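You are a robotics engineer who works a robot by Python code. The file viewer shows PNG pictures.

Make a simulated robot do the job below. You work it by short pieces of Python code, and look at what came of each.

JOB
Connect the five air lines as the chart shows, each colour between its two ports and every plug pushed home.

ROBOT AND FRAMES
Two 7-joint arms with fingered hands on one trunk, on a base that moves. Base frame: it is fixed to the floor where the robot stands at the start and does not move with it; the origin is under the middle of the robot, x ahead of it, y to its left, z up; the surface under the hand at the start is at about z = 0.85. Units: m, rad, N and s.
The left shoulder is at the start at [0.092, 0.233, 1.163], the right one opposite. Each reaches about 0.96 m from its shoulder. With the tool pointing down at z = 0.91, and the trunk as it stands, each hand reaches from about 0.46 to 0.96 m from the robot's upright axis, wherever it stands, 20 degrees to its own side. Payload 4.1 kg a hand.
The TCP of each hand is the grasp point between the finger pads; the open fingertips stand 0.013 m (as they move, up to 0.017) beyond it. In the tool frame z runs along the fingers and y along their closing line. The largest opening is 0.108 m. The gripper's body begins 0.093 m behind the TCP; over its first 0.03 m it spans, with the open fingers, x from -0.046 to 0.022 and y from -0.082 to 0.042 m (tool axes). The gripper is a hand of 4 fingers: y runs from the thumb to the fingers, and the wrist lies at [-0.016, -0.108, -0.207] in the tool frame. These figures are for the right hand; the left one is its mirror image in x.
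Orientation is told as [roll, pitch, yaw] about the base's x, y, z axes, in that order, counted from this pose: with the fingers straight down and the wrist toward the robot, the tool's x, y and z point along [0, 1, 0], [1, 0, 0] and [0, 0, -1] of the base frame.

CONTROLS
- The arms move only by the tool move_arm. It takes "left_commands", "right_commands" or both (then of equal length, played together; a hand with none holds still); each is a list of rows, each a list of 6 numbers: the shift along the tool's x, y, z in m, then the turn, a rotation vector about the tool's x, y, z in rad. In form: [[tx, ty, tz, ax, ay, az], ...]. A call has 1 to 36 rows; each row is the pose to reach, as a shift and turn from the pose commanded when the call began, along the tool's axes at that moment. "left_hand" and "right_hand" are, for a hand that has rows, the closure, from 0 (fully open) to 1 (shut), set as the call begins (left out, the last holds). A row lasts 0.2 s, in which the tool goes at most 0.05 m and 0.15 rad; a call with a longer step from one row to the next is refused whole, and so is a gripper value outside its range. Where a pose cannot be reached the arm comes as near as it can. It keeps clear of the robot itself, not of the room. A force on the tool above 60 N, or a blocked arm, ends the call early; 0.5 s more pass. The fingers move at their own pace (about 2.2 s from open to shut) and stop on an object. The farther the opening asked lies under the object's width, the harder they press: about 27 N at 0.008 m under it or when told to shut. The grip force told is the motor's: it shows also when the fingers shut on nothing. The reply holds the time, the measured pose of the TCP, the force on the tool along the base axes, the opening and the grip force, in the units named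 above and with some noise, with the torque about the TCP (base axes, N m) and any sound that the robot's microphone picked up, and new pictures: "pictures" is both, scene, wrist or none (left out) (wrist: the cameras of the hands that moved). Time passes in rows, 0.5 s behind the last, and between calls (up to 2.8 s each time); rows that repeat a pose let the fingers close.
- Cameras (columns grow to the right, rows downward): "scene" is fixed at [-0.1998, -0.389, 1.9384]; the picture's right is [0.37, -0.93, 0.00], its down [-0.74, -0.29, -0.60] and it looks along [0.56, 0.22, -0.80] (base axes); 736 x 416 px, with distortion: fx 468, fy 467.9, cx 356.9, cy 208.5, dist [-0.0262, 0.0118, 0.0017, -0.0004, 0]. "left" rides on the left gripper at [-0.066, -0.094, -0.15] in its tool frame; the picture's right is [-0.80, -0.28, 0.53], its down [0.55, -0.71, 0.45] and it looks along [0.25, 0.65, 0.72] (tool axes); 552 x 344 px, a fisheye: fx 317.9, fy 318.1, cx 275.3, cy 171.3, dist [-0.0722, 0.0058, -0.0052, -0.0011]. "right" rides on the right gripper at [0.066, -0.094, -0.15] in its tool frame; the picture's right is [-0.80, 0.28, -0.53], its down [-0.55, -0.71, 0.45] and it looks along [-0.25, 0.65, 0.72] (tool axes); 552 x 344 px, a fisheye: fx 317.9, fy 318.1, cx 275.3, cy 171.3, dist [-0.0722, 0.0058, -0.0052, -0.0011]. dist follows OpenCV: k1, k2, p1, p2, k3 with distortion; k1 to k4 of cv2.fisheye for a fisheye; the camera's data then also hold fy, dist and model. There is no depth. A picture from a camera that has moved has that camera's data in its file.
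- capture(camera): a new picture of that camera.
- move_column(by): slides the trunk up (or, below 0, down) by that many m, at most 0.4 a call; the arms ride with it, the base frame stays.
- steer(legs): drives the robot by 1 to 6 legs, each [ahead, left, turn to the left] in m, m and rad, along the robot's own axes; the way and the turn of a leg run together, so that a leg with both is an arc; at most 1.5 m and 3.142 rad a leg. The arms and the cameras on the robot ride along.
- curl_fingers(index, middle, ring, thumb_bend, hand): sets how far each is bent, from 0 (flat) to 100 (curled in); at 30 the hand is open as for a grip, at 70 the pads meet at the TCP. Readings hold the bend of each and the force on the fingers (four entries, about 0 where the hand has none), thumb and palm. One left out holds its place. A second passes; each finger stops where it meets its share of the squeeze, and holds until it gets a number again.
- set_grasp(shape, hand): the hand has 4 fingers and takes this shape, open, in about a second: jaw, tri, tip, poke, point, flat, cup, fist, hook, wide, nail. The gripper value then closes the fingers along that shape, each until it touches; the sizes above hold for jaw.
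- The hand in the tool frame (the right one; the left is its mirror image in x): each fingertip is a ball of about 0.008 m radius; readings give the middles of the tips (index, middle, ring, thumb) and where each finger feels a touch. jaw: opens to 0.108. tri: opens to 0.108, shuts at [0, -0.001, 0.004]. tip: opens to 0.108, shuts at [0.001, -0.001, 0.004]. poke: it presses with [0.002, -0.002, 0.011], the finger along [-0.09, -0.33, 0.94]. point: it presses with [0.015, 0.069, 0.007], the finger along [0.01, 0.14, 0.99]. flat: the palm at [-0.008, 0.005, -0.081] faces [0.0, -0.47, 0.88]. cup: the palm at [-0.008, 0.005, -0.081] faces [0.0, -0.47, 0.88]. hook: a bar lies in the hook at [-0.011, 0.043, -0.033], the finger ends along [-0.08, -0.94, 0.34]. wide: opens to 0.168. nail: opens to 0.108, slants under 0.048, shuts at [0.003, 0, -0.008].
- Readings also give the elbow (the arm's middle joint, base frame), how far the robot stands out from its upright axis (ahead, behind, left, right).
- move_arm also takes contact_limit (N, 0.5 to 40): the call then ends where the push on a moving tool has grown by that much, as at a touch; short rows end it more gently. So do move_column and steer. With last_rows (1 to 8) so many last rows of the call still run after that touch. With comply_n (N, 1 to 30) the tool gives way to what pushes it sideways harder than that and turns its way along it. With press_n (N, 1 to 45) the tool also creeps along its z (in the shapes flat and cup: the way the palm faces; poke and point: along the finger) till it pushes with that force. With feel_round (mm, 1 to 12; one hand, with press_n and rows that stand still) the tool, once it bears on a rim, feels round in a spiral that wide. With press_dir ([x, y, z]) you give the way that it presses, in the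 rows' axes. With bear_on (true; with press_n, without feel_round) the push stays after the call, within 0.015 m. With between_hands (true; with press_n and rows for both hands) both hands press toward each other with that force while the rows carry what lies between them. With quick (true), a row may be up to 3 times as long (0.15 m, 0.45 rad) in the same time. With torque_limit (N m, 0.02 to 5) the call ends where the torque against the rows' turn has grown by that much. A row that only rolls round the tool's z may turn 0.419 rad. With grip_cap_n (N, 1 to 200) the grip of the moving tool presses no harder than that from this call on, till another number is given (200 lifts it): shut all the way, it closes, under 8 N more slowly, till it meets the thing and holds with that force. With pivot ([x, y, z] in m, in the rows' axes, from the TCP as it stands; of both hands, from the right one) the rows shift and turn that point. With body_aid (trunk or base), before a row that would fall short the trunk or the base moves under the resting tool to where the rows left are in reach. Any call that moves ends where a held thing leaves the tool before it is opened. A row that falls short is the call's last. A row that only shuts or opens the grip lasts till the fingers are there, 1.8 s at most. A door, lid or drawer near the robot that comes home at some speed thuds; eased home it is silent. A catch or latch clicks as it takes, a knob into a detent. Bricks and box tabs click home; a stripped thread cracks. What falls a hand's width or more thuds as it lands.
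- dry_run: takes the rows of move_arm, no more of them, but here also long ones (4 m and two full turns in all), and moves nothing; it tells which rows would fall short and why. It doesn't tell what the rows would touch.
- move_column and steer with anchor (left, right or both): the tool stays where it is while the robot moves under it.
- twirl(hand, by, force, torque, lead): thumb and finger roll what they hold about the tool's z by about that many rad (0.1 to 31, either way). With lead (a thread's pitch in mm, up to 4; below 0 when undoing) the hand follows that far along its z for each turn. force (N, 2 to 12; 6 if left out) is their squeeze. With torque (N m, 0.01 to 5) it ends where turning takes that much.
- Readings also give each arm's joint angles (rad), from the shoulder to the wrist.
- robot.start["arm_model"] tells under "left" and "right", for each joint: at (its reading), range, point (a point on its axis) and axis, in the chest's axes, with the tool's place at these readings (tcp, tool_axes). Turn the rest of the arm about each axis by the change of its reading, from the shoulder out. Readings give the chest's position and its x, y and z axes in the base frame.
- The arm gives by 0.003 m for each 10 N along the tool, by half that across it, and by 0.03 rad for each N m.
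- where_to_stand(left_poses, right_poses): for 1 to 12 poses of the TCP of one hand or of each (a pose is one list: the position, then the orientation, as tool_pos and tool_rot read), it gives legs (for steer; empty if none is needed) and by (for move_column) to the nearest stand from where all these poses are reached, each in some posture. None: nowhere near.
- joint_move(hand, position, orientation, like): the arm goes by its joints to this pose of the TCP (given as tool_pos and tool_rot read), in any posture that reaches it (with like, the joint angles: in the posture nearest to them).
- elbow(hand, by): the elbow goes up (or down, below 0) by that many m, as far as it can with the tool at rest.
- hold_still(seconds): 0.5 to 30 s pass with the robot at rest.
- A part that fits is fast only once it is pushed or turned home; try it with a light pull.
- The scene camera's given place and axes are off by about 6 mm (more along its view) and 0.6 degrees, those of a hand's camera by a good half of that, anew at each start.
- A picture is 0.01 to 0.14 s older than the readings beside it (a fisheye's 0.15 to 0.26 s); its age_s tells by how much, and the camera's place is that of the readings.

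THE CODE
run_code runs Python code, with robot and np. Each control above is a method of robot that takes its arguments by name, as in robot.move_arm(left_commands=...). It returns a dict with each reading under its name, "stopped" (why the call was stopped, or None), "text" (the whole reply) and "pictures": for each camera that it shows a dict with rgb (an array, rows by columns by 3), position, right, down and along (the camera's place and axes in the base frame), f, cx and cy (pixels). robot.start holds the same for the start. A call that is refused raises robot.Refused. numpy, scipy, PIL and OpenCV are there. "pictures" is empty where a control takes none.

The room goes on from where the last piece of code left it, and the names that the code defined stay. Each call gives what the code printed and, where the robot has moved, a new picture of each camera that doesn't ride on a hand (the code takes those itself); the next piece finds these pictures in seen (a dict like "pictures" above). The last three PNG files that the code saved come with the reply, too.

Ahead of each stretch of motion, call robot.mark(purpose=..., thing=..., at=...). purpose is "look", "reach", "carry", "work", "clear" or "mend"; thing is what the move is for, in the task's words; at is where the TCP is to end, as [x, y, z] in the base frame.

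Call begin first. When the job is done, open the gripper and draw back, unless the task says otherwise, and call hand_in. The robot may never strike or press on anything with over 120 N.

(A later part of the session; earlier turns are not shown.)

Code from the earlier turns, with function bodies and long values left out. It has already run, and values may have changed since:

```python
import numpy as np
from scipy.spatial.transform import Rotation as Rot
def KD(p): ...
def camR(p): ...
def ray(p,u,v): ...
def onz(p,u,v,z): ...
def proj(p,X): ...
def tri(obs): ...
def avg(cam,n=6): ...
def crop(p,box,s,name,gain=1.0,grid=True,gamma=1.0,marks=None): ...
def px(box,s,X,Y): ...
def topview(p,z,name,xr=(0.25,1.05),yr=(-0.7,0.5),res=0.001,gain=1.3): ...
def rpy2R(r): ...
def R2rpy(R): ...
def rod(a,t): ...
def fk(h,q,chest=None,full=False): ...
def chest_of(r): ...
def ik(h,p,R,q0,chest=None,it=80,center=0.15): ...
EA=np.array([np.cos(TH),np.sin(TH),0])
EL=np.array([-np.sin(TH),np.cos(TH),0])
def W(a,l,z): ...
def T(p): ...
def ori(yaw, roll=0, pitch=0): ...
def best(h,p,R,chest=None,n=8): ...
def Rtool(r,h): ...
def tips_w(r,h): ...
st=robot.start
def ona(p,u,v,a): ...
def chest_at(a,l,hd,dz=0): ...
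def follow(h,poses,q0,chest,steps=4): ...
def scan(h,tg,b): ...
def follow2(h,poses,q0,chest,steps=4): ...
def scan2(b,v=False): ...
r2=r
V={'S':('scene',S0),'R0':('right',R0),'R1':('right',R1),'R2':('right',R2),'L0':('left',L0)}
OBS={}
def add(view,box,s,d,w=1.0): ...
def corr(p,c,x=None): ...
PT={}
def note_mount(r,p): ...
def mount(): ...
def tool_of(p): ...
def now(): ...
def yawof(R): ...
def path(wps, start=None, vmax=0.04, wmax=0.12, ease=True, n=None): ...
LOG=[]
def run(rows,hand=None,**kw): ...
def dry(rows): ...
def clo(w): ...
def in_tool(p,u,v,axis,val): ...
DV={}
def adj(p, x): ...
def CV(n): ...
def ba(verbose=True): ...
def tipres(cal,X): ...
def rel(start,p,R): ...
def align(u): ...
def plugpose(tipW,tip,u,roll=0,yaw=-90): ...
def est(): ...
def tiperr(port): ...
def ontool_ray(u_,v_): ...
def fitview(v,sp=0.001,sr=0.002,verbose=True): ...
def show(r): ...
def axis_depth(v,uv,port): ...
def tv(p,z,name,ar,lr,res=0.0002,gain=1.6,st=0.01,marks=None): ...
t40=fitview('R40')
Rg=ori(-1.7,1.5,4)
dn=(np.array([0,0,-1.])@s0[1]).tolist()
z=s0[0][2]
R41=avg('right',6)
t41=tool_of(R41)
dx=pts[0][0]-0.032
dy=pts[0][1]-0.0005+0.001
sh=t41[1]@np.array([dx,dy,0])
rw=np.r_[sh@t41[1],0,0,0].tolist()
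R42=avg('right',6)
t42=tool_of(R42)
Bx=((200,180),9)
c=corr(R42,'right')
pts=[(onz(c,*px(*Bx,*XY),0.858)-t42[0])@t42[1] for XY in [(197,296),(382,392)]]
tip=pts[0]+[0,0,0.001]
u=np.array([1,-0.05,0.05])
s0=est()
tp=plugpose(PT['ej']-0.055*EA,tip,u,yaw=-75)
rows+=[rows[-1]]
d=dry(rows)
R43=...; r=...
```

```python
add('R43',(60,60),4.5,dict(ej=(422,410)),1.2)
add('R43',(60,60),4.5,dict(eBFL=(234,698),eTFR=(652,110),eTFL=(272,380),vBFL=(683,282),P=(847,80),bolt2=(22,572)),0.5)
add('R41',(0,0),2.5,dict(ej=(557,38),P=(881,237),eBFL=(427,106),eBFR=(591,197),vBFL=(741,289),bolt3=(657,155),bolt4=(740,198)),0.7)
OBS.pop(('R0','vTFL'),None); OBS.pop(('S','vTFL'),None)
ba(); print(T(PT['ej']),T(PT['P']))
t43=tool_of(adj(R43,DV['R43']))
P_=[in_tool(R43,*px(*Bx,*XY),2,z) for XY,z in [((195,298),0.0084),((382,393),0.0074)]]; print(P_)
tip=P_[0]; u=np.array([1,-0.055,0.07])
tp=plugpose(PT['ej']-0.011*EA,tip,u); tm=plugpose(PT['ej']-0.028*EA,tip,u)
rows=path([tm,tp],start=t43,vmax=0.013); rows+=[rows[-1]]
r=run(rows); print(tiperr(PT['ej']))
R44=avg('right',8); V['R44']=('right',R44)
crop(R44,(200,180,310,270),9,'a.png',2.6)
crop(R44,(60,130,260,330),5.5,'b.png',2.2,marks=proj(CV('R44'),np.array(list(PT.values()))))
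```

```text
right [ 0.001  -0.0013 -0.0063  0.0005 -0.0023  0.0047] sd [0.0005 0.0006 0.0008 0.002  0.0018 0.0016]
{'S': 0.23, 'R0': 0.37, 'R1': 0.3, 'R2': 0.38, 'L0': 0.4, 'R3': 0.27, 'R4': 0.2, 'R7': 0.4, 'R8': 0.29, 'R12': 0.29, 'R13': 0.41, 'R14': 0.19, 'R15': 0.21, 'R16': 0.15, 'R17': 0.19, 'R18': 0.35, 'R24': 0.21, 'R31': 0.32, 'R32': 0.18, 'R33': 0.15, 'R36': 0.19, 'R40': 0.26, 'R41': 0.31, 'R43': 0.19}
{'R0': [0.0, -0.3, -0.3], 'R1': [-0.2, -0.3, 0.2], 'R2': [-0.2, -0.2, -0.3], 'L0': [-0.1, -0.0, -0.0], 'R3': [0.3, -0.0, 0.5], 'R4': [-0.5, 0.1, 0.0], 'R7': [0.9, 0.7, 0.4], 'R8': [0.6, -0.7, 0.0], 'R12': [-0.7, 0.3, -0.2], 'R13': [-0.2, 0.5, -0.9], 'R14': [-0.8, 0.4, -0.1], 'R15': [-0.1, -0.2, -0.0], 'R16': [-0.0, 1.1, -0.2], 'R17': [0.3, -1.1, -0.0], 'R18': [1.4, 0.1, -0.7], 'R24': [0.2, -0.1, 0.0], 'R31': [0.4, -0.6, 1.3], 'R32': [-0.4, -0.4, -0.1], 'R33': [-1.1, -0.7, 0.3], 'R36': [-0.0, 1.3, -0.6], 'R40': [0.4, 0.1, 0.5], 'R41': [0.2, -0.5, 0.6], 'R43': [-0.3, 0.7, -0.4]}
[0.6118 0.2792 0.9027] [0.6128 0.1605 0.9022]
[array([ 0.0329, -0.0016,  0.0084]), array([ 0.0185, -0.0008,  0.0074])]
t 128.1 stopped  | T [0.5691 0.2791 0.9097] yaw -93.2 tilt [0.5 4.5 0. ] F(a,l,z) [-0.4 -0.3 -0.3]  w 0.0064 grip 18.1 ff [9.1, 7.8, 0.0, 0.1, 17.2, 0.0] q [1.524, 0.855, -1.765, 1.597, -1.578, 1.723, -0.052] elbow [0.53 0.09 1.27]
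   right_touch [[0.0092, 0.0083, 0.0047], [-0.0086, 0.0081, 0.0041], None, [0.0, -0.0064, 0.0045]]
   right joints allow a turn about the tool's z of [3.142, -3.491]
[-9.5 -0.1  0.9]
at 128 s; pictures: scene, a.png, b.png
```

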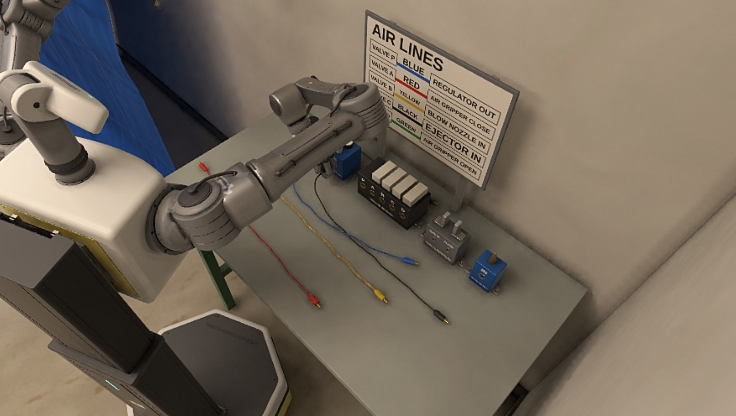

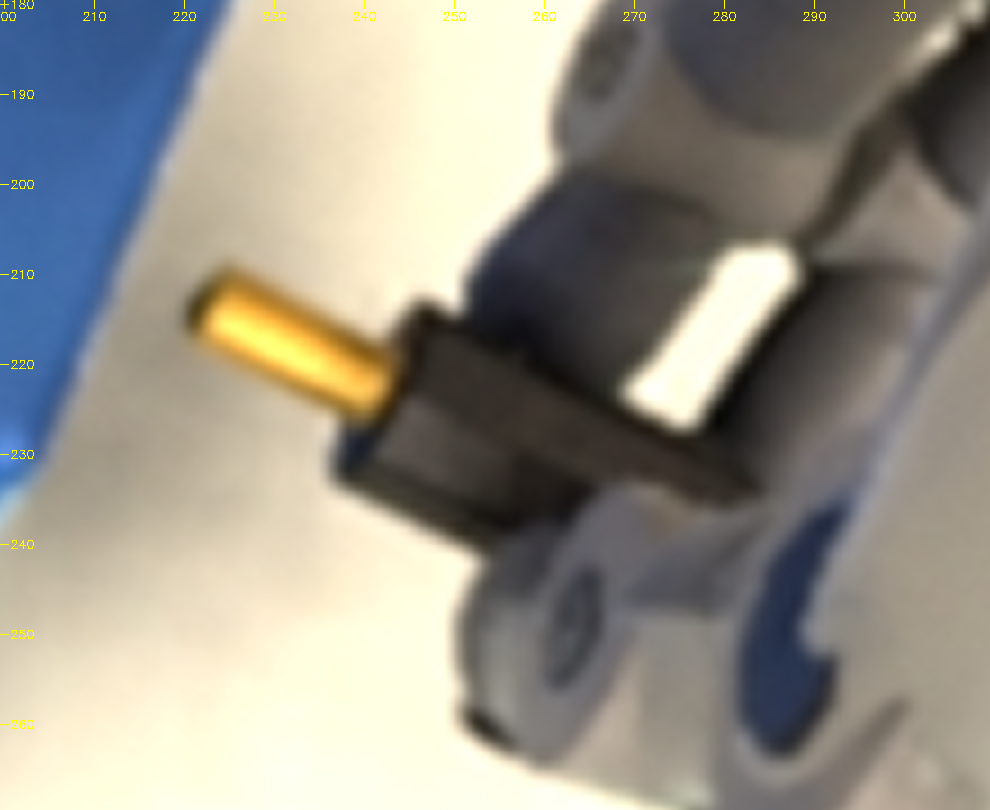

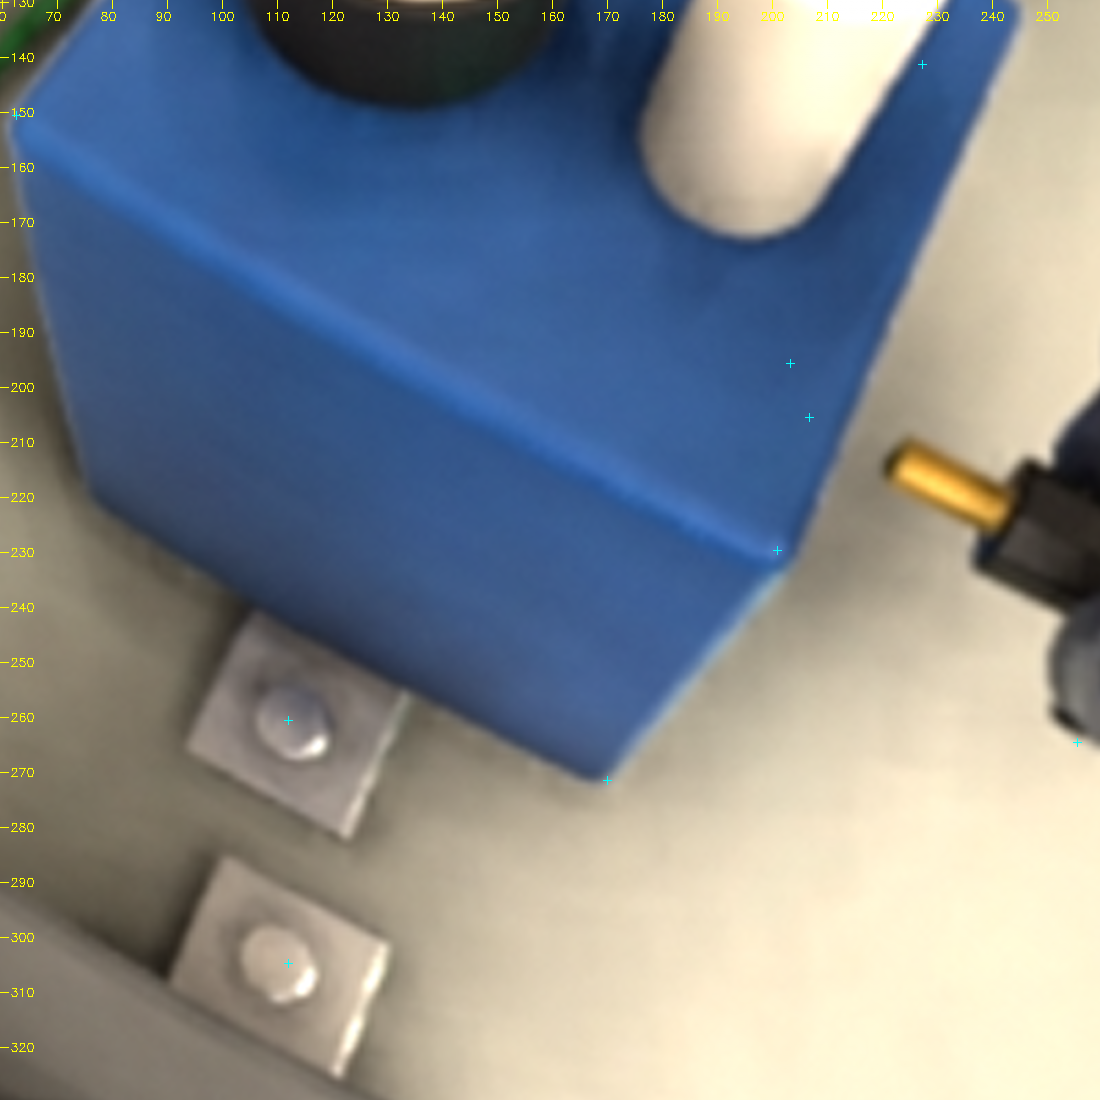

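```python
add('R44',(60,130),5.5,dict(bolt2=(293,720),bolt1=(279,962),eBFL=(602,789),eTFL=(790,568),eTBL=(10,120)),0.6)
t44=fitview('R44'); e=T(t44[0]+t44[1]@tip-PT['ej']); print(e*1000)
robot.mark(purpose='work',thing='black air line, plug into EJECTOR IN',at=plugpose(PT['ej']+0.014*EA,tip,u)[0].tolist())
rows=[rel(t44,t44[0]+W(d-e[0],-e[1]-0.0004,-e[2]),t44[1]) for d in np.r_[-0.007,-0.004,-0.0015,np.arange(0.0005,0.0215,0.0014)]]
r=run(rows,contact_limit=12); print(tiperr(PT['ej'])); print(r['right_fingertips'])
R45=avg('right',8); V['R45']=('right',R45)
crop(R45,(200,180,310,270),9,'a.png',2.6)
crop(R45,(80,130,280,330),5.5,'b.png',2.2,marks=proj(CV('R45'),np.array(list(PT.values()))))
```

```text
R44 dv [ 0.5 -1.  -0.6] [0.0017 0.0019 0.0009] rms 0.69
[-9.3855 -0.7723 -0.0185]
t 130.7 stopped stopped in row 11 (right hand): the force on the tool changed by as much as was asked; the | T [0.5801 0.2773 0.9074] yaw -93.1 tilt [0.  3.6 0. ] F(a,l,z) [-5.6 -0.5  1.2]  w 0.006 grip 17.8 ff [9.5, 8.9, 0.1, 0.0, 16.9, 0.0] q [1.518, 0.848, -1.766, 1.548, -1.576, 1.728, -0.103] elbow [0.53 0.09 1.27]
   right_touch [[0.0086, 0.0076, 0.0055], [-0.0079, 0.0076, 0.0038], None, [0.0009, -0.0063, 0.0038]]
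   right joints allow a turn about the tool's z of [3.316, -3.491]
   stopped in row 11 (right hand) the force on the tool changed by as much as was asked; the commanded pose now lies on the row's line, as far along as the tool got
[ 1.4 -1.8 -1. ]
[[0.009, 0.013, 0.0048], [-0.0098, 0.0117, 0.0038], [-0.0266, -0.0049, -0.071], [0.0012, -0.0121, 0.0025]]
at 131 s; pictures: scene, a.png, b.png
```

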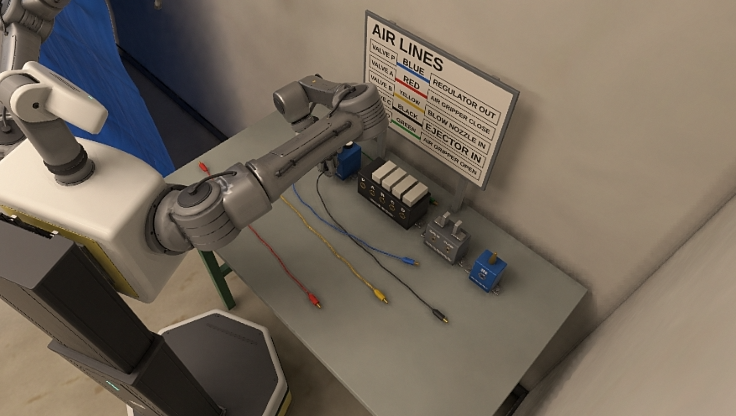

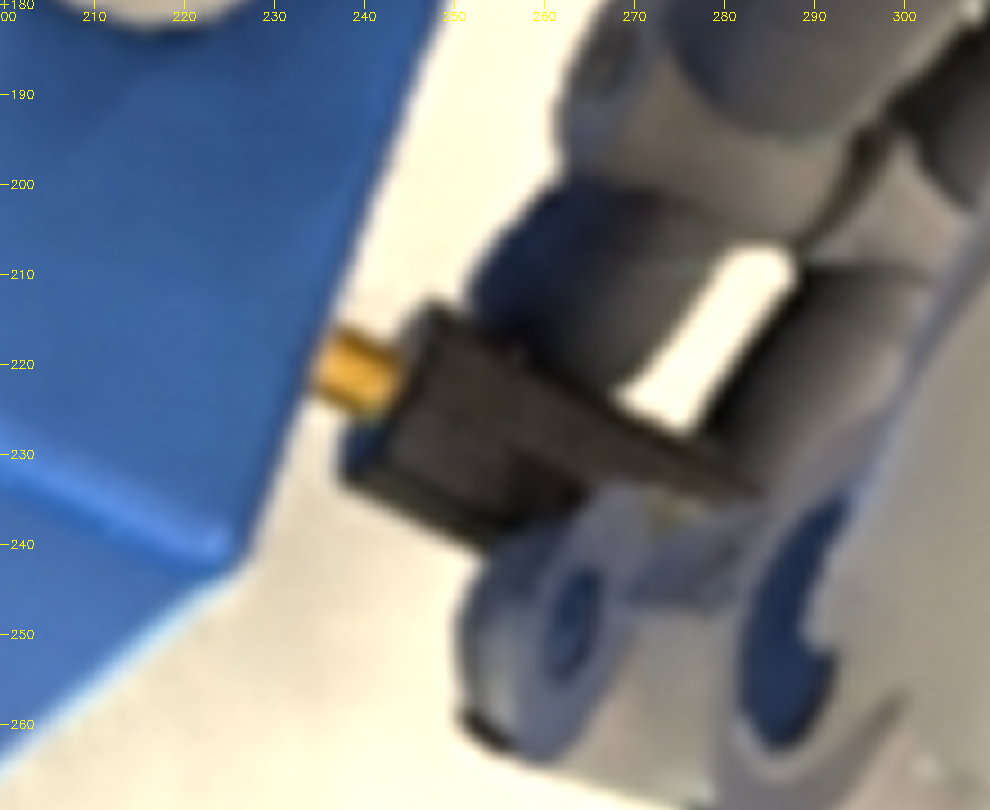

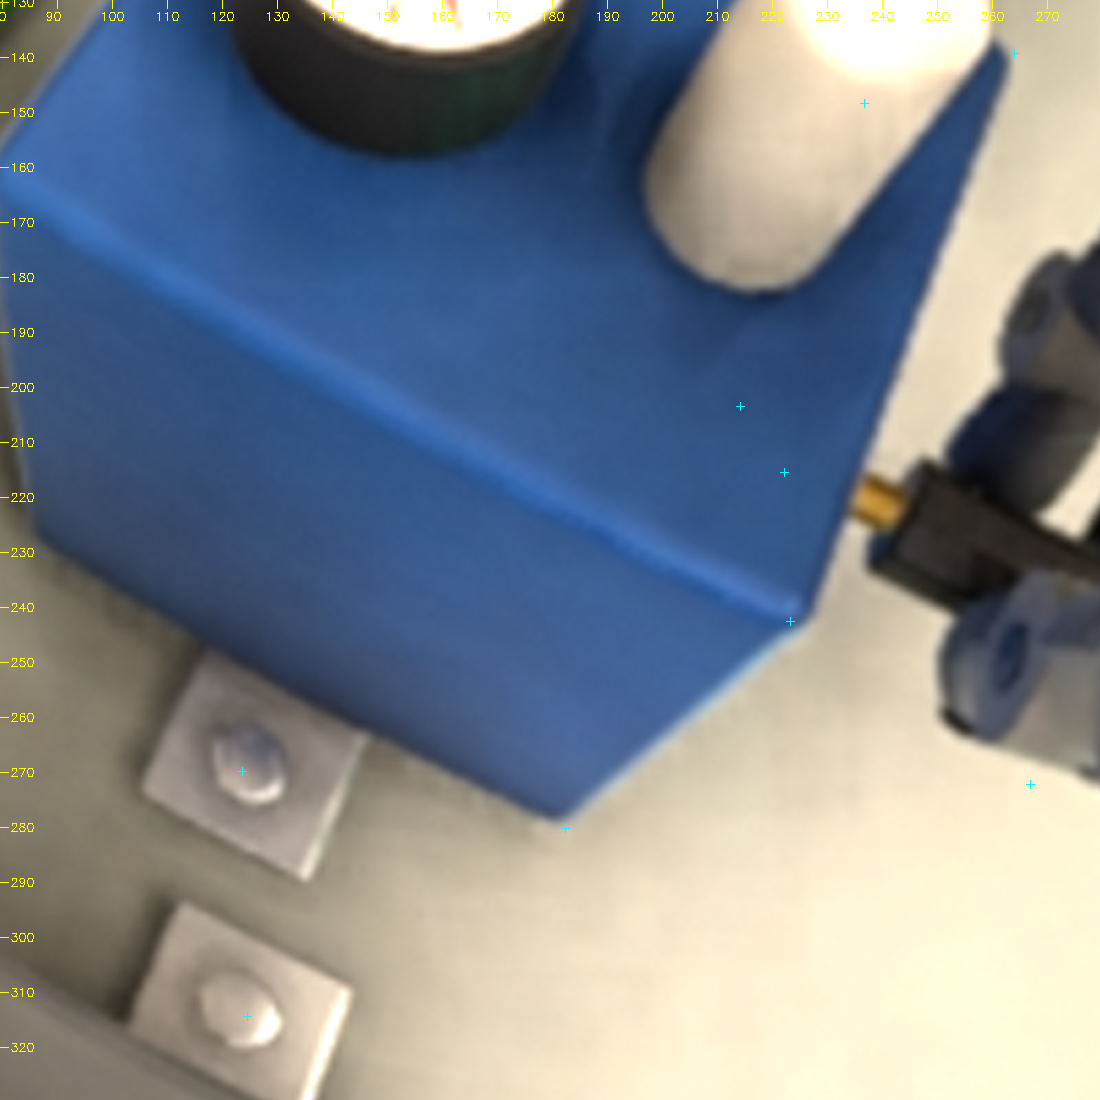

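```python
add('R45',(80,130),5.5,dict(bolt2=(250,763),bolt1=(240,1009),eBFL=(556,826),eTFL=(809,621),eTFR=(1008,46)),0.6)
add('R45',(80,130),5.5,dict(b2a=(307,880),b2b=(141,789),b2c=(366,737),b1a=(351,990),b1b=(181,901)))
add('R44',(60,130),5.5,dict(b2a=(348,838),b2b=(187,746),b2c=(407,694),b1a=(389,944),b1b=(224,854)))
add('R43',(60,60),4.5,dict(b2a=(32,663),b2c=(112,582),b1a=(27,748)),0.7)
add('R3',(80,20),8,dict(b1a=(737,947),b2a=(835,938)),0.5)
add('R8',(150,60),4,dict(b1a=(302,215),b2a=(350,217)),0.5)
ba()
for v in ('R44','R45'):
    tt=tool_of(adj(V[v][1],DV[v])); print(v,T(tt[0]+tt[1]@tip-PT['ej'])*1000,proj(CV(v),PT['ej']))
print(T(PT['ej']),T(PT['reg']),T(PT['P']))
print(in_tool(R45,*px(*Bx,385,392),2,0.0074),in_tool(R45,*px(*Bx,325,362),2,0.0077))
```

```text
right [ 0.0007 -0.0013 -0.0062  0.0008 -0.0015  0.0044] sd [0.0005 0.0005 0.0007 0.0018 0.0017 0.0015]
{'S': 0.22, 'R0': 0.34, 'R1': 0.34, 'R2': 0.42, 'L0': 0.41, 'R3': 0.25, 'R4': 0.21, 'R7': 0.41, 'R8': 0.33, 'R12': 0.31, 'R13': 0.39, 'R14': 0.19, 'R15': 0.21, 'R16': 0.15, 'R17': 0.19, 'R18': 0.35, 'R24': 0.21, 'R31': 0.33, 'R32': 0.18, 'R33': 0.15, 'R36': 0.19, 'R40': 0.31, 'R41': 0.31, 'R43': 0.27, 'R44': 0.27, 'R45': 0.33}
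{'R0': [-0.0, -0.2, -0.2], 'R1': [-0.3, -0.3, 0.2], 'R2': [-0.3, -0.2, -0.3], 'L0': [-0.1, -0.0, -0.0], 'R3': [0.3, -0.0, 0.5], 'R4': [-0.5, 0.1, 0.1], 'R7': [1.0, 0.7, 0.5], 'R8': [0.6, -0.6, 0.1], 'R12': [-0.6, 0.2, -0.2], 'R13': [-0.3, 0.6, -0.8], 'R14': [-0.9, 0.5, -0.1], 'R15': [-0.1, -0.2, -0.0], 'R16': [-0.1, 1.2, -0.2], 'R17': [0.3, -1.1, -0.0], 'R18': [1.4, 0.2, -0.7], 'R24': [0.3, -0.1, 0.0], 'R31': [0.4, -0.6, 1.3], 'R32': [-0.4, -0.3, -0.1], 'R33': [-1.1, -0.6, 0.3], 'R36': [-0.0, 1.3, -0.6], 'R40': [0.4, 0.1, 0.5], 'R41': [0.3, -0.5, 0.7], 'R43': [-0.4, 0.7, -0.5], 'R44': [0.2, -0.7, 0.0], 'R45': [-0.0, 0.3, -0.3]}
  big R2 eTFL [-1.2  1.2]
R44 [-9.5833 -0.5804  0.4465] [[206.7374 206.5698]]
R45 [ 1.1241 -1.3616 -0.9122] [[222.71   214.8473]]
[0.6117 0.2793 0.9028] [0.6105 0.404  0.9025] [0.6129 0.1606 0.9023]
[ 0.0184 -0.0006  0.0074] [ 0.0231 -0.0009  0.0077]
at 131 s; pictures: none, as the robot has not moved
```

```python
s0=tool_of(adj(R45,DV['R45']))
rows=[rel(s0,s0[0]+W(*x),s0[1]) for x in [(-0.003,0.0007,0.0005),(-0.0045,0.0016,0.0013),(-0.003,0.0016,0.0013)]]
r=run(rows); print(tiperr(PT['ej']))
s0=est()
rows=[rel(s0,s0[0]+W(d,0,0),s0[1]) for d in np.arange(0.0014,0.022,0.0014)]
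r=run(rows,contact_limit=12); print(tiperr(PT['ej'])); print(r['right_fingertips'])
R46=avg('right',8); V['R46']=('right',R46)
crop(R46,(200,180,310,270),9,'a.png',2.6)
crop(R46,(80,130,280,330),5.5,'b.png',2.2,marks=proj(CV('R46'),np.array(list(PT.values()))))
```

```text
t 131.8 stopped  | T [0.5805 0.2799 0.9081] yaw -93.1 tilt [0.2 4.3 0. ] F(a,l,z) [ 0.4  0.9 -0.1]  w 0.0062 grip 12.7 ff [7.6, 8.2, 0.0, 0.0, 15.3, 0.0] q [1.524, 0.845, -1.765, 1.555, -1.58, 1.731, -0.086] elbow [0.53 0.1  1.27]
   right_touch [[0.0102, 0.0071, 0.0053], [-0.0078, 0.0083, 0.0042], None, [0.0014, -0.0066, 0.0041]]
   right joints allow a turn about the tool's z of [3.316, -3.491]
[1.6 0.4 0.1]
t 134.7 stopped stopped in row 12 (right hand): the force on the tool changed by as much as was asked; the | T [0.5883 0.2785 0.9087] yaw -93.1 tilt [0.2 4.2 0. ] F(a,l,z) [-3.5 -0.1  0. ]  w 0.0066 grip 18.1 ff [8.7, 10.2, 0.0, 0.0, 17.3, 0.0] q [1.52, 0.846, -1.766, 1.527, -1.585, 1.728, -0.115] elbow [0.53 0.09 1.27]
   right_touch [[0.0102, 0.0078, 0.0051], [-0.0078, 0.0079, 0.004], None, [0.0004, -0.0059, 0.0039]]
   right joints allow a turn about the tool's z of [3.316, -3.491]
   stopped in row 12 (right hand) the force on the tool changed by as much as was asked; the commanded pose now lies on the row's line, as far along as the tool got
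[10.  -1.6  0.5]
[[0.0094, 0.0116, 0.0046], [-0.0089, 0.0119, 0.0038], [-0.0266, -0.0049, -0.071], [0.0012, -0.0121, 0.0025]]
at 135 s; pictures: scene, a.png, b.png
```

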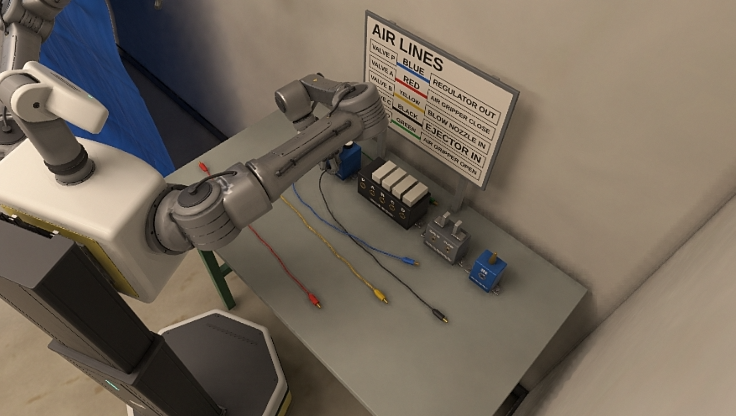

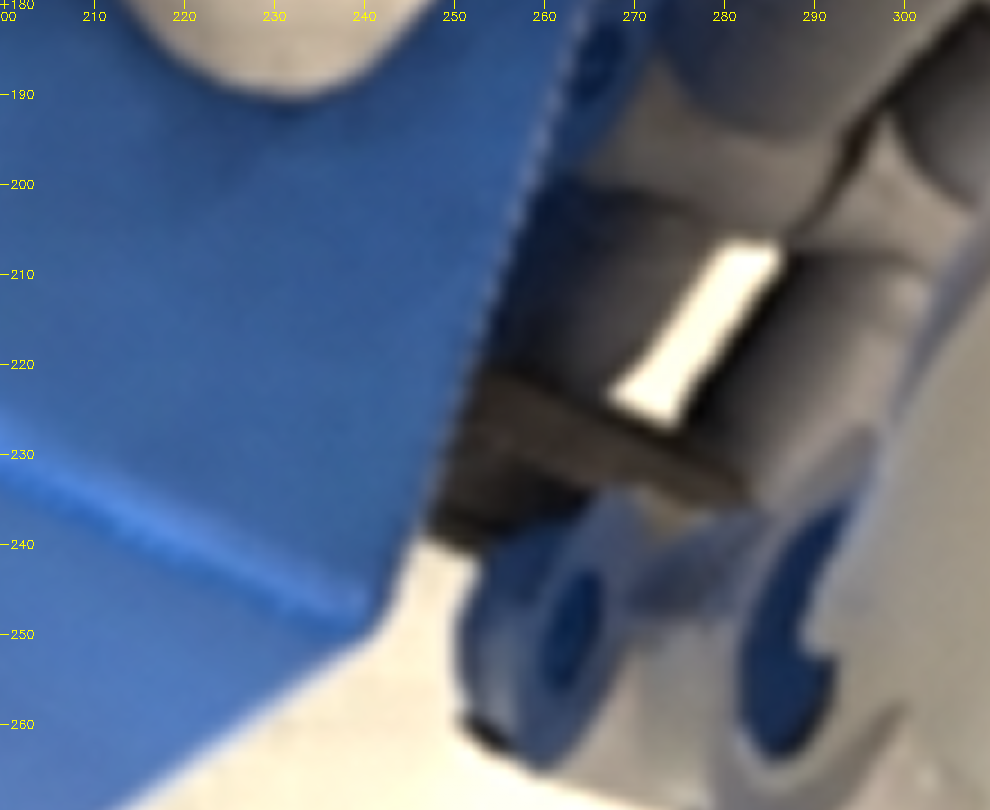

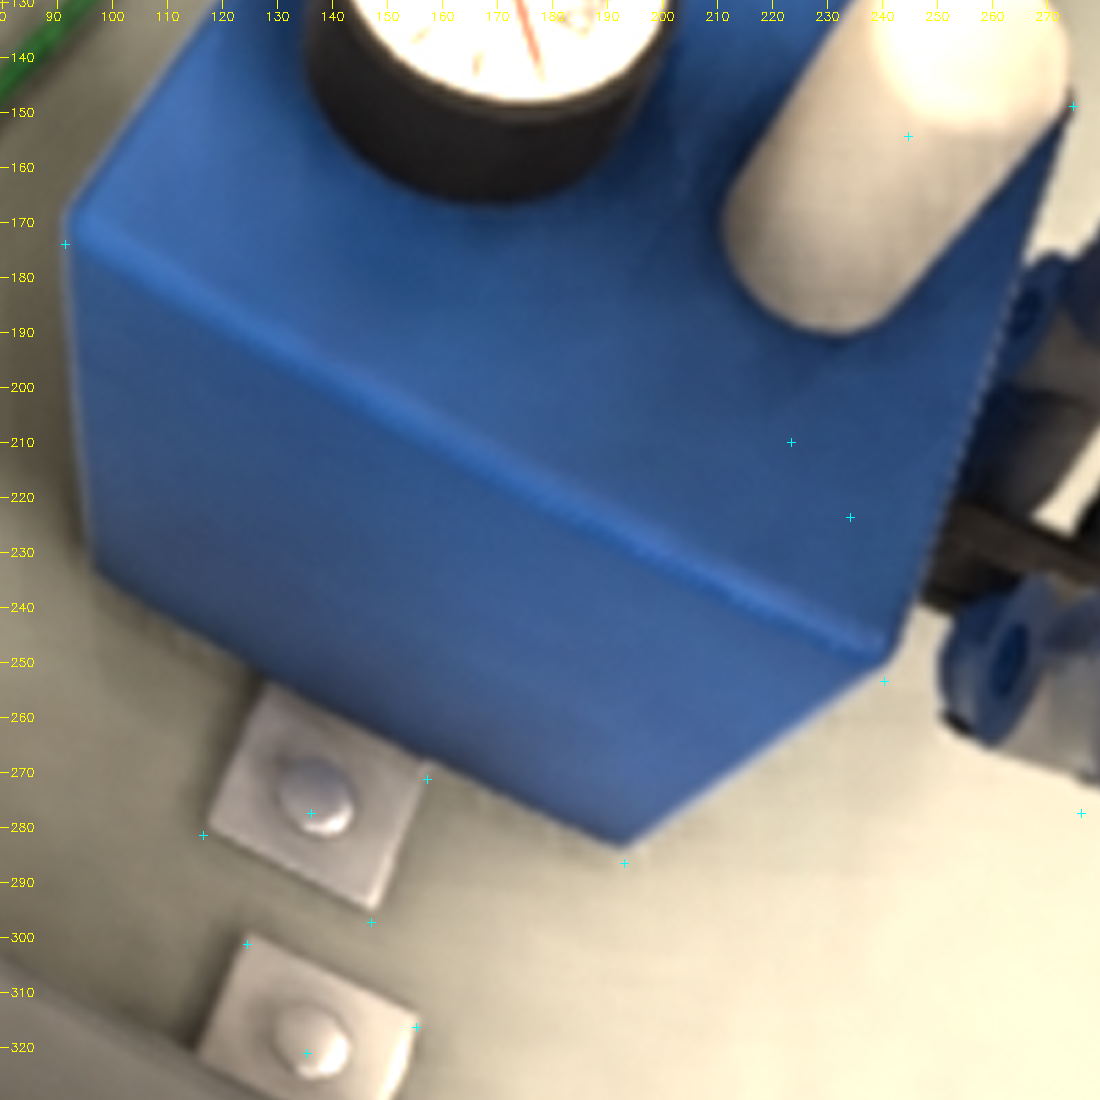

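```python
def push_home(port,lim=22,extra=0.014):
    s0=est()
    rows=[rel(s0,s0[0]+d*EA,s0[1]) for d in np.arange(0.002,extra+1e-6,0.0015)]
    r=run(rows,1.0,contact_limit=lim,grip_cap_n=26); print('tip',tiperr(port),'heard',r.get('heard')); return r
def pull_check(port,target=5.0):
    f=T(LOG[-1]['right_wrist_force'])[0]; D=(target-f)/2.15/1000
    s0=est(); n=max(2,int(np.ceil(D/0.004)))
    rows=[rel(s0,s0[0]-D*k/n*EA,s0[1]) for k in range(1,n+1)]; rows+=[rows[-1]]*2
    r=run(rows); print('tip',tiperr(port)); return r
r=push_home(PT['ej'])
if r.get('heard'): r=pull_check(PT['ej'])
R47=avg('right',4); crop(R47,(200,180,310,270),9,'a.png',2.6)
```

```text
t 137.4 stopped stopped in row 9 (right hand): the force on the tool changed by as much as was asked; the  | T [0.5937 0.2803 0.9096] yaw -93.2 tilt [0.  3.4 0. ] F(a,l,z) [-8.1 -1.1 -0.2]  w 0.0055 grip 26.1 ff [14.5, 13.9, 0.1, 0.0, 24.3, 0.0] q [1.518, 0.841, -1.763, 1.496, -1.578, 1.733, -0.148] elbow [0.53 0.1  1.27]
   right_touch [[0.0114, 0.0068, 0.0053], [-0.0071, 0.0085, 0.0042], None, [0.0011, -0.0056, 0.0053]]
   right joints allow a turn about the tool's z of [3.316, -3.491]
   heard snap
   stopped in row 9 (right hand) the force on the tool changed by as much as was asked; the commanded pose now lies on the row's line, as far along as the tool got
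tip [15.   0.5  0.2] heard snap
t 138.7 stopped  | T [0.5933 0.2801 0.9092] yaw -93.5 tilt [0.3 4.5 0. ] F(a,l,z) [ 3.9 -1.6 -0.4] ('mean', array([ 3.47, -1.54,  0.86])) w 0.0056 grip 26.5 ff [14.4, 12.8, 0.0, 0.0, 23.8, 0.0] q [1.52, 0.848, -1.761, 1.522, -1.588, 1.726, -0.115] elbow [0.52 0.09 1.27]
   right_touch [[0.0111, 0.0071, 0.0045], [-0.0072, 0.0078, 0.0039], None, [0.0014, -0.006, 0.0048]]
   right joints allow a turn about the tool's z of [3.316, -3.491]
tip [14.5 -0.1  0.7]
at 139 s; pictures: scene, a.png
```

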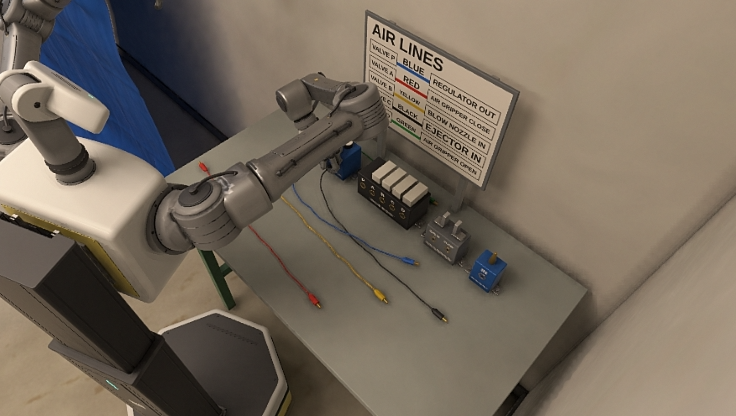

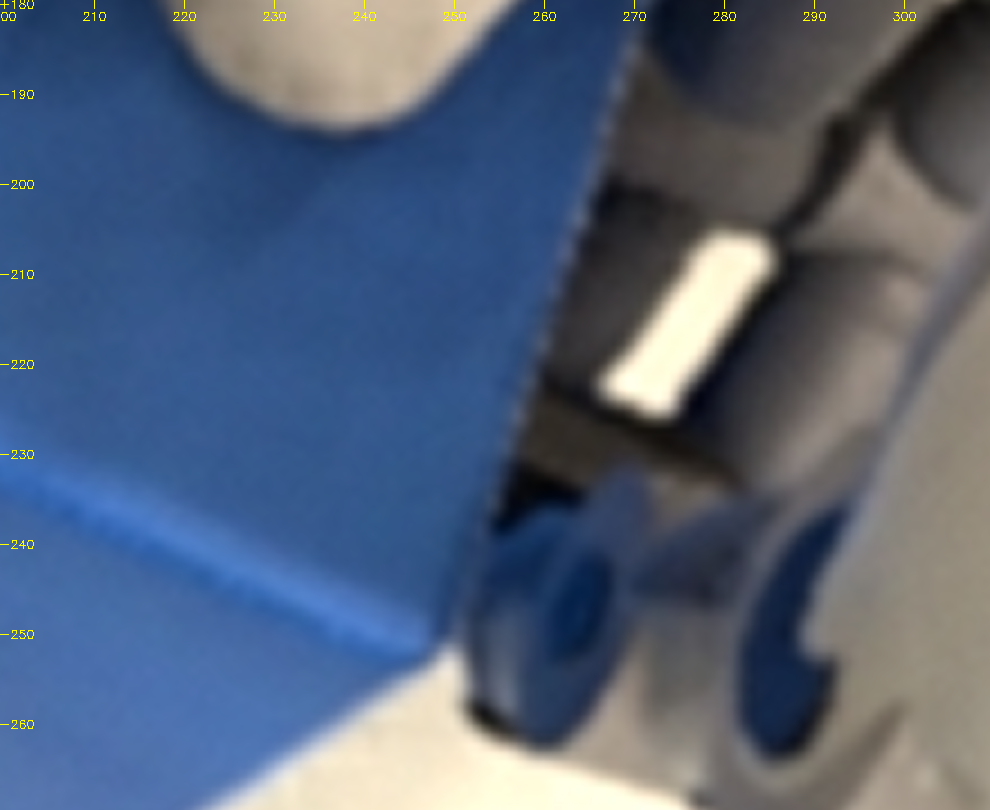

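```python
def cyl_ext(c0,c1,rad,d):
    ax=(c1-c0)/np.linalg.norm(c1-c0); return max(c0@d,c1@d)+rad*np.sqrt(max(0,1-(ax@d)**2))
def wrist_parts(q,ch):
    p,R,pts,axs=fk('right',q,ch,True); w=pts[5]; a6=axs[5]; a7=axs[6]; a5=axs[4]
    fe=pts[4]+a5*((w-pts[4])@a5)
    return p,R,w,fe,a6,a7,pts
rows_=[]
for r_ in [st,r2]+LOG[::3]:
    ch=chest_of(r_); p,R,w,fe,a6,a7,pts=wrist_parts(r_['right_joint angles'],ch)
    hd=r_['robot x, y, heading']; d=np.array([np.cos(hd[2]),np.sin(hd[2]),0]); o=np.array([hd[0],hd[1],0])@d
    n6=(fe-w)/np.linalg.norm(fe-w)
    cam=p+R@np.array([0.066,-0.094,-0.15])
    print(r_['stands out'][0],'yaw %.0f'%yawof(R),'J6 %.3f'%(cyl_ext(w,fe+0.045*n6,0.045,d)-o),'J7 %.3f'%(cyl_ext(w-0.05*a7,w+0.06*a7,0.042,d)-o),'cam %.3f'%(cam@d+0.02-o),'fe %.3f'%(fe@d-o),'n6.d %.2f'%(n6@d))
print('chart BL',T(PT['chBL']))
Sx=avg('scene',12); Sc=corr(Sx,'scene')
print([T(ona(Sc,*uv,0.7515)) for uv in [(366,10),(362,110),(484,189),(519,92)]])
tv(Sc,0.856,'a.png',(0.25,0.65),(-0.35,0.45),res=0.0007,st=0.05,gain=1.3)
```

```text
0.728 yaw 24 J6 0.567 J7 0.544 cam 0.509 fe 0.506 n6.d 0.48
0.728 yaw 24 J6 0.569 J7 0.547 cam 0.512 fe 0.508 n6.d 0.47
0.728 yaw 0 J6 0.507 J7 0.463 cam 0.461 fe 0.443 n6.d 0.74
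0.728 yaw 3 J6 0.502 J7 0.464 cam 0.461 fe 0.438 n6.d 0.70
0.727 yaw -3 J6 0.501 J7 0.459 cam 0.465 fe 0.437 n6.d 0.72
0.728 yaw 11 J6 0.518 J7 0.475 cam 0.458 fe 0.455 n6.d 0.75
0.728 yaw 11 J6 0.517 J7 0.473 cam 0.457 fe 0.453 n6.d 0.75
0.751 yaw -95 J6 0.759 J7 0.699 cam 0.730 fe 0.696 n6.d 0.78
0.756 yaw -102 J6 0.762 J7 0.706 cam 0.727 fe 0.699 n6.d 0.76
0.759 yaw -90 J6 0.767 J7 0.707 cam 0.743 fe 0.704 n6.d 0.76
0.728 yaw -54 J6 0.642 J7 0.573 cam 0.627 fe 0.586 n6.d 0.95
0.728 yaw -68 J6 0.625 J7 0.552 cam 0.613 fe 0.572 n6.d 0.98
0.727 yaw -68 J6 0.624 J7 0.550 cam 0.612 fe 0.571 n6.d 0.98
0.728 yaw -67 J6 0.623 J7 0.550 cam 0.611 fe 0.569 n6.d 0.98
0.727 yaw -67 J6 0.622 J7 0.549 cam 0.611 fe 0.569 n6.d 0.98
0.738 yaw -97 J6 0.743 J7 0.682 cam 0.712 fe 0.680 n6.d 0.81
0.767 yaw -98 J6 0.772 J7 0.717 cam 0.739 fe 0.708 n6.d 0.74
0.736 yaw -90 J6 0.743 J7 0.677 cam 0.720 fe 0.681 n6.d 0.83
0.74 yaw -90 J6 0.748 J7 0.683 cam 0.725 fe 0.685 n6.d 0.82
0.728 yaw -2 J6 0.441 J7 0.393 cam 0.394 fe 0.378 n6.d 0.82
0.728 yaw -78 J6 0.614 J7 0.542 cam 0.595 fe 0.557 n6.d 0.95
0.728 yaw -93 J6 0.692 J7 0.627 cam 0.665 fe 0.630 n6.d 0.85
0.728 yaw -93 J6 0.702 J7 0.637 cam 0.676 fe 0.640 n6.d 0.83
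chart BL [0.7514 0.2961 1.0203]
[array([0.7515, 0.3008, 1.3319]), array([0.7515, 0.3043, 1.0122]), array([ 0.7515, -0.136 ,  1.0252]), array([ 0.7515, -0.1365,  1.336 ])]
at 139 s; pictures: a.png
```

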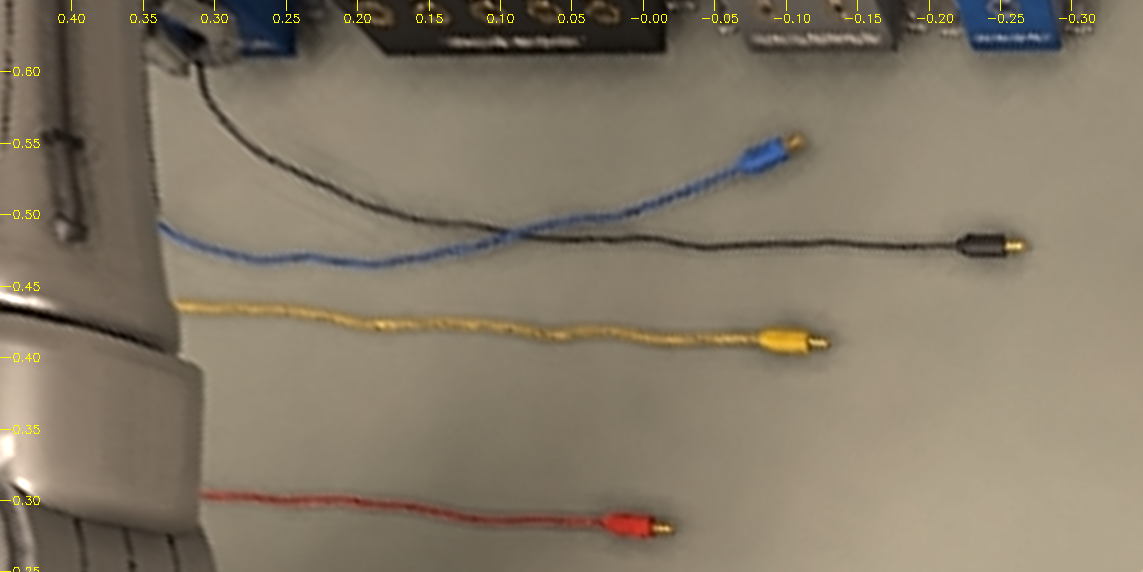

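```python
def simulate(rows,start=None,q0=None,verbose=True):
    p0,R0_=now() if start is None else start
    ch=chest_of(LOG[-1]); q=np.array(LOG[-1]['right_joint angles'] if q0 is None else q0)
    pf,Rf=fk('right',q,ch); off=R0_.T@(p0-pf); out=[]
    for rw in rows:
        p=p0+R0_@np.array(rw[:3]); R=R0_@Rot.from_rotvec(rw[3:]).as_matrix()
        q,e,er,mg,el=ik('right',p-R@off,R,q,ch,16,center=0.05)
        pp,RR,w,fe,a6,a7,pts=wrist_parts(q,ch); n6=(fe-w)/np.linalg.norm(fe-w); sh=R@off
        amax=max(cyl_ext(w,fe+0.042*n6,0.043,EA),cyl_ext(w-0.05*a7,w+0.06*a7,0.042,EA))+sh@EA
        out.append((amax,mg,e,*T(el),*T(fe+sh)))
    out=np.array(out)
    if verbose: print('max a of wrist %.3f (last %.3f), min margin %.2f, max err %.4f, elbow min l %.2f, last q'%(out[:,0].max(),out[-1,0],out[:,1].min(),out[:,2].max(),out[:,4].min()),np.round(q,2),'fe',out[-1,6:])
    return out
gp=W(0.541,-0.0835,0.8635)
wps=[(W(0.578,0.277,0.94),ori(-93,0,4)),(W(0.51,0.12,0.99),ori(-120,0,4)),(W(0.51,-0.07,0.92),ori(-157,1.5,4)),(gp,ori(-157,1.5,4))]
rows=path(wps); o=simulate(rows); print(o[:,0]); d=dry(rows)
```

```text
max a of wrist 0.712 (last 0.712), min margin 0.24, max err 0.0000, elbow min l -0.18, last q [ 1.22  1.56 -1.89  1.51 -1.29  1.48  0.11] fe [ 0.6543 -0.0729  1.072 ]
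[0.6733 0.6638 0.6569 0.6505 0.6468 0.648  0.656  0.6657 0.6735 0.6792 0.6829 0.685  0.686  0.694  0.7059 0.7119]
16 rows; every row is in reach
right fingertips at the last pose, as now bent (base frame): [[0.448, -0.307, 0.859], [0.447, -0.287, 0.859], [0.463, -0.263, 0.933], [0.471, -0.296, 0.861]]
at 139 s; pictures: scene
```

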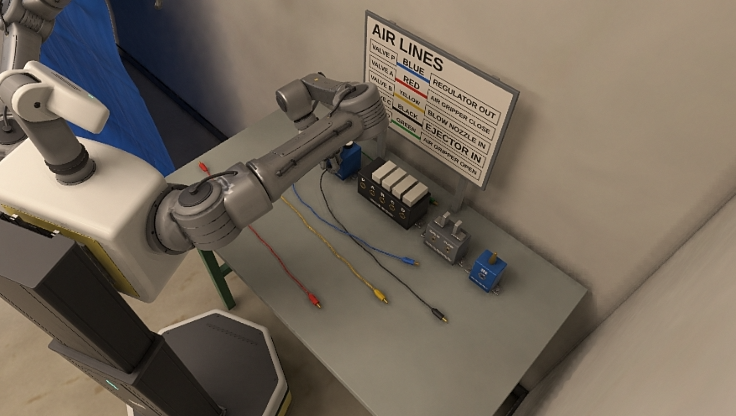

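```python
def release(w=0.024,n=2):
    f=T(LOG[-1]['right_wrist_force'])[0]; s0=est()
    return run([rel(s0,s0[0]+f/2150*EA,s0[1])]*n,clo(w))
def plug_from_scene(Sc,box,s,tipXY,neckXY):
    a=onz(Sc,*px(box,s,*tipXY),0.8575); b=onz(Sc,*px(box,s,*neckXY),0.8575); return a,b
def grasp_pose(tipW,ax,z=0.8635,back=0.032):
    yw=np.degrees(np.arctan2(-(ax@EA),ax@EL))
    if yw>90: yw-=360
    R=ori(yw,1.5,4); p=tipW-ax*back-R@np.array([0,-0.0005,0.006]); p[2]=z; return p,R,yw
def TVp(ar,lr,res,X,Y,z=0.8575): return W(ar[1]-Y*res,lr[1]-X*res,z)
tw=TVp((0.25,0.65),(-0.35,0.45),0.0007,803,140); nk=TVp((0.25,0.65),(-0.35,0.45),0.0007,738,168); ax=(tw-nk)/np.linalg.norm(tw-nk)
gp,Rg,yw=grasp_pose(tw,ax); print(T(gp),yw,np.linalg.norm(tw-nk))
robot.mark(purpose='clear',thing='black air line, plug in EJECTOR IN',at=W(0.578,0.277,0.94).tolist())
r=release()
robot.mark(purpose='reach',thing='blue air line, right plug',at=gp.tolist())
wps=[(W(0.580,0.278,0.938),ori(-93,0,4)),(W(0.52,0.13,0.975),ori(-118,0,4)),(gp+W(-0.012,0.005,0.055),Rg),(gp+[0,0,0.02],Rg)]
rows=path(wps,vmax=0.035); rows+=[rows[-1]]; o=simulate(rows); d=dry(rows)
if 'every row' in d['text']:
    r=run(rows,clo(0.022),grip_cap_n=18)
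    R48=avg('right',8); V['R48']=('right',R48)
    crop(R48,(190,170,320,280),8,'a.png',2.2)
    crop(R48,(0,0,552,344),2.5,'b.png',1.6,marks=proj(CV('R48'),np.array(list(PT.values()))))
```

```text
[ 0.5386 -0.0826  0.8635] -156.6951094607969 0.04954200238181752
t 139.6 stopped  | T [0.5925 0.2808 0.9091] yaw -93.2 tilt [0.5 4.4 0. ] F(a,l,z) [ 0.4  0.2 -0.3]  w 0.0135 grip 0.0 ff [0.1, 0.0, 0.0, 0.1, 0.0, 0.0] q [1.52, 0.845, -1.761, 1.517, -1.588, 1.726, -0.122] elbow [0.53 0.1  1.27]
   right joints allow a turn about the tool's z of [3.316, -3.491]
max a of wrist 0.710 (last 0.710), min margin 0.25, max err 0.0000, elbow min l -0.18, last q [ 1.24  1.59 -1.87  1.55 -1.3   1.52  0.12] fe [ 0.6523 -0.0711  1.0916]
17 rows; every row is in reach
right fingertips at the last pose, as now bent (base frame): [[0.44, -0.308, 0.881], [0.44, -0.288, 0.88], [0.463, -0.265, 0.952], [0.475, -0.297, 0.883]]
t 144.1 stopped  | T [ 0.5394 -0.0845  0.8848] yaw -156.7 tilt [1.4 3.8 0. ] F(a,l,z) [ 0.7 -0.4  0.7]  w 0.0203 grip 0.0 ff [0.0, 0.1, 0.0, 0.0, 0.0, 0.1] q [1.285, 1.599, -1.927, 1.552, -1.288, 1.506, 0.103] elbow [ 0.41 -0.17  1.3 ]
   right joints allow a turn about the tool's z of [2.618, -2.967]
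at 144 s; pictures: scene, a.png, b.png
```

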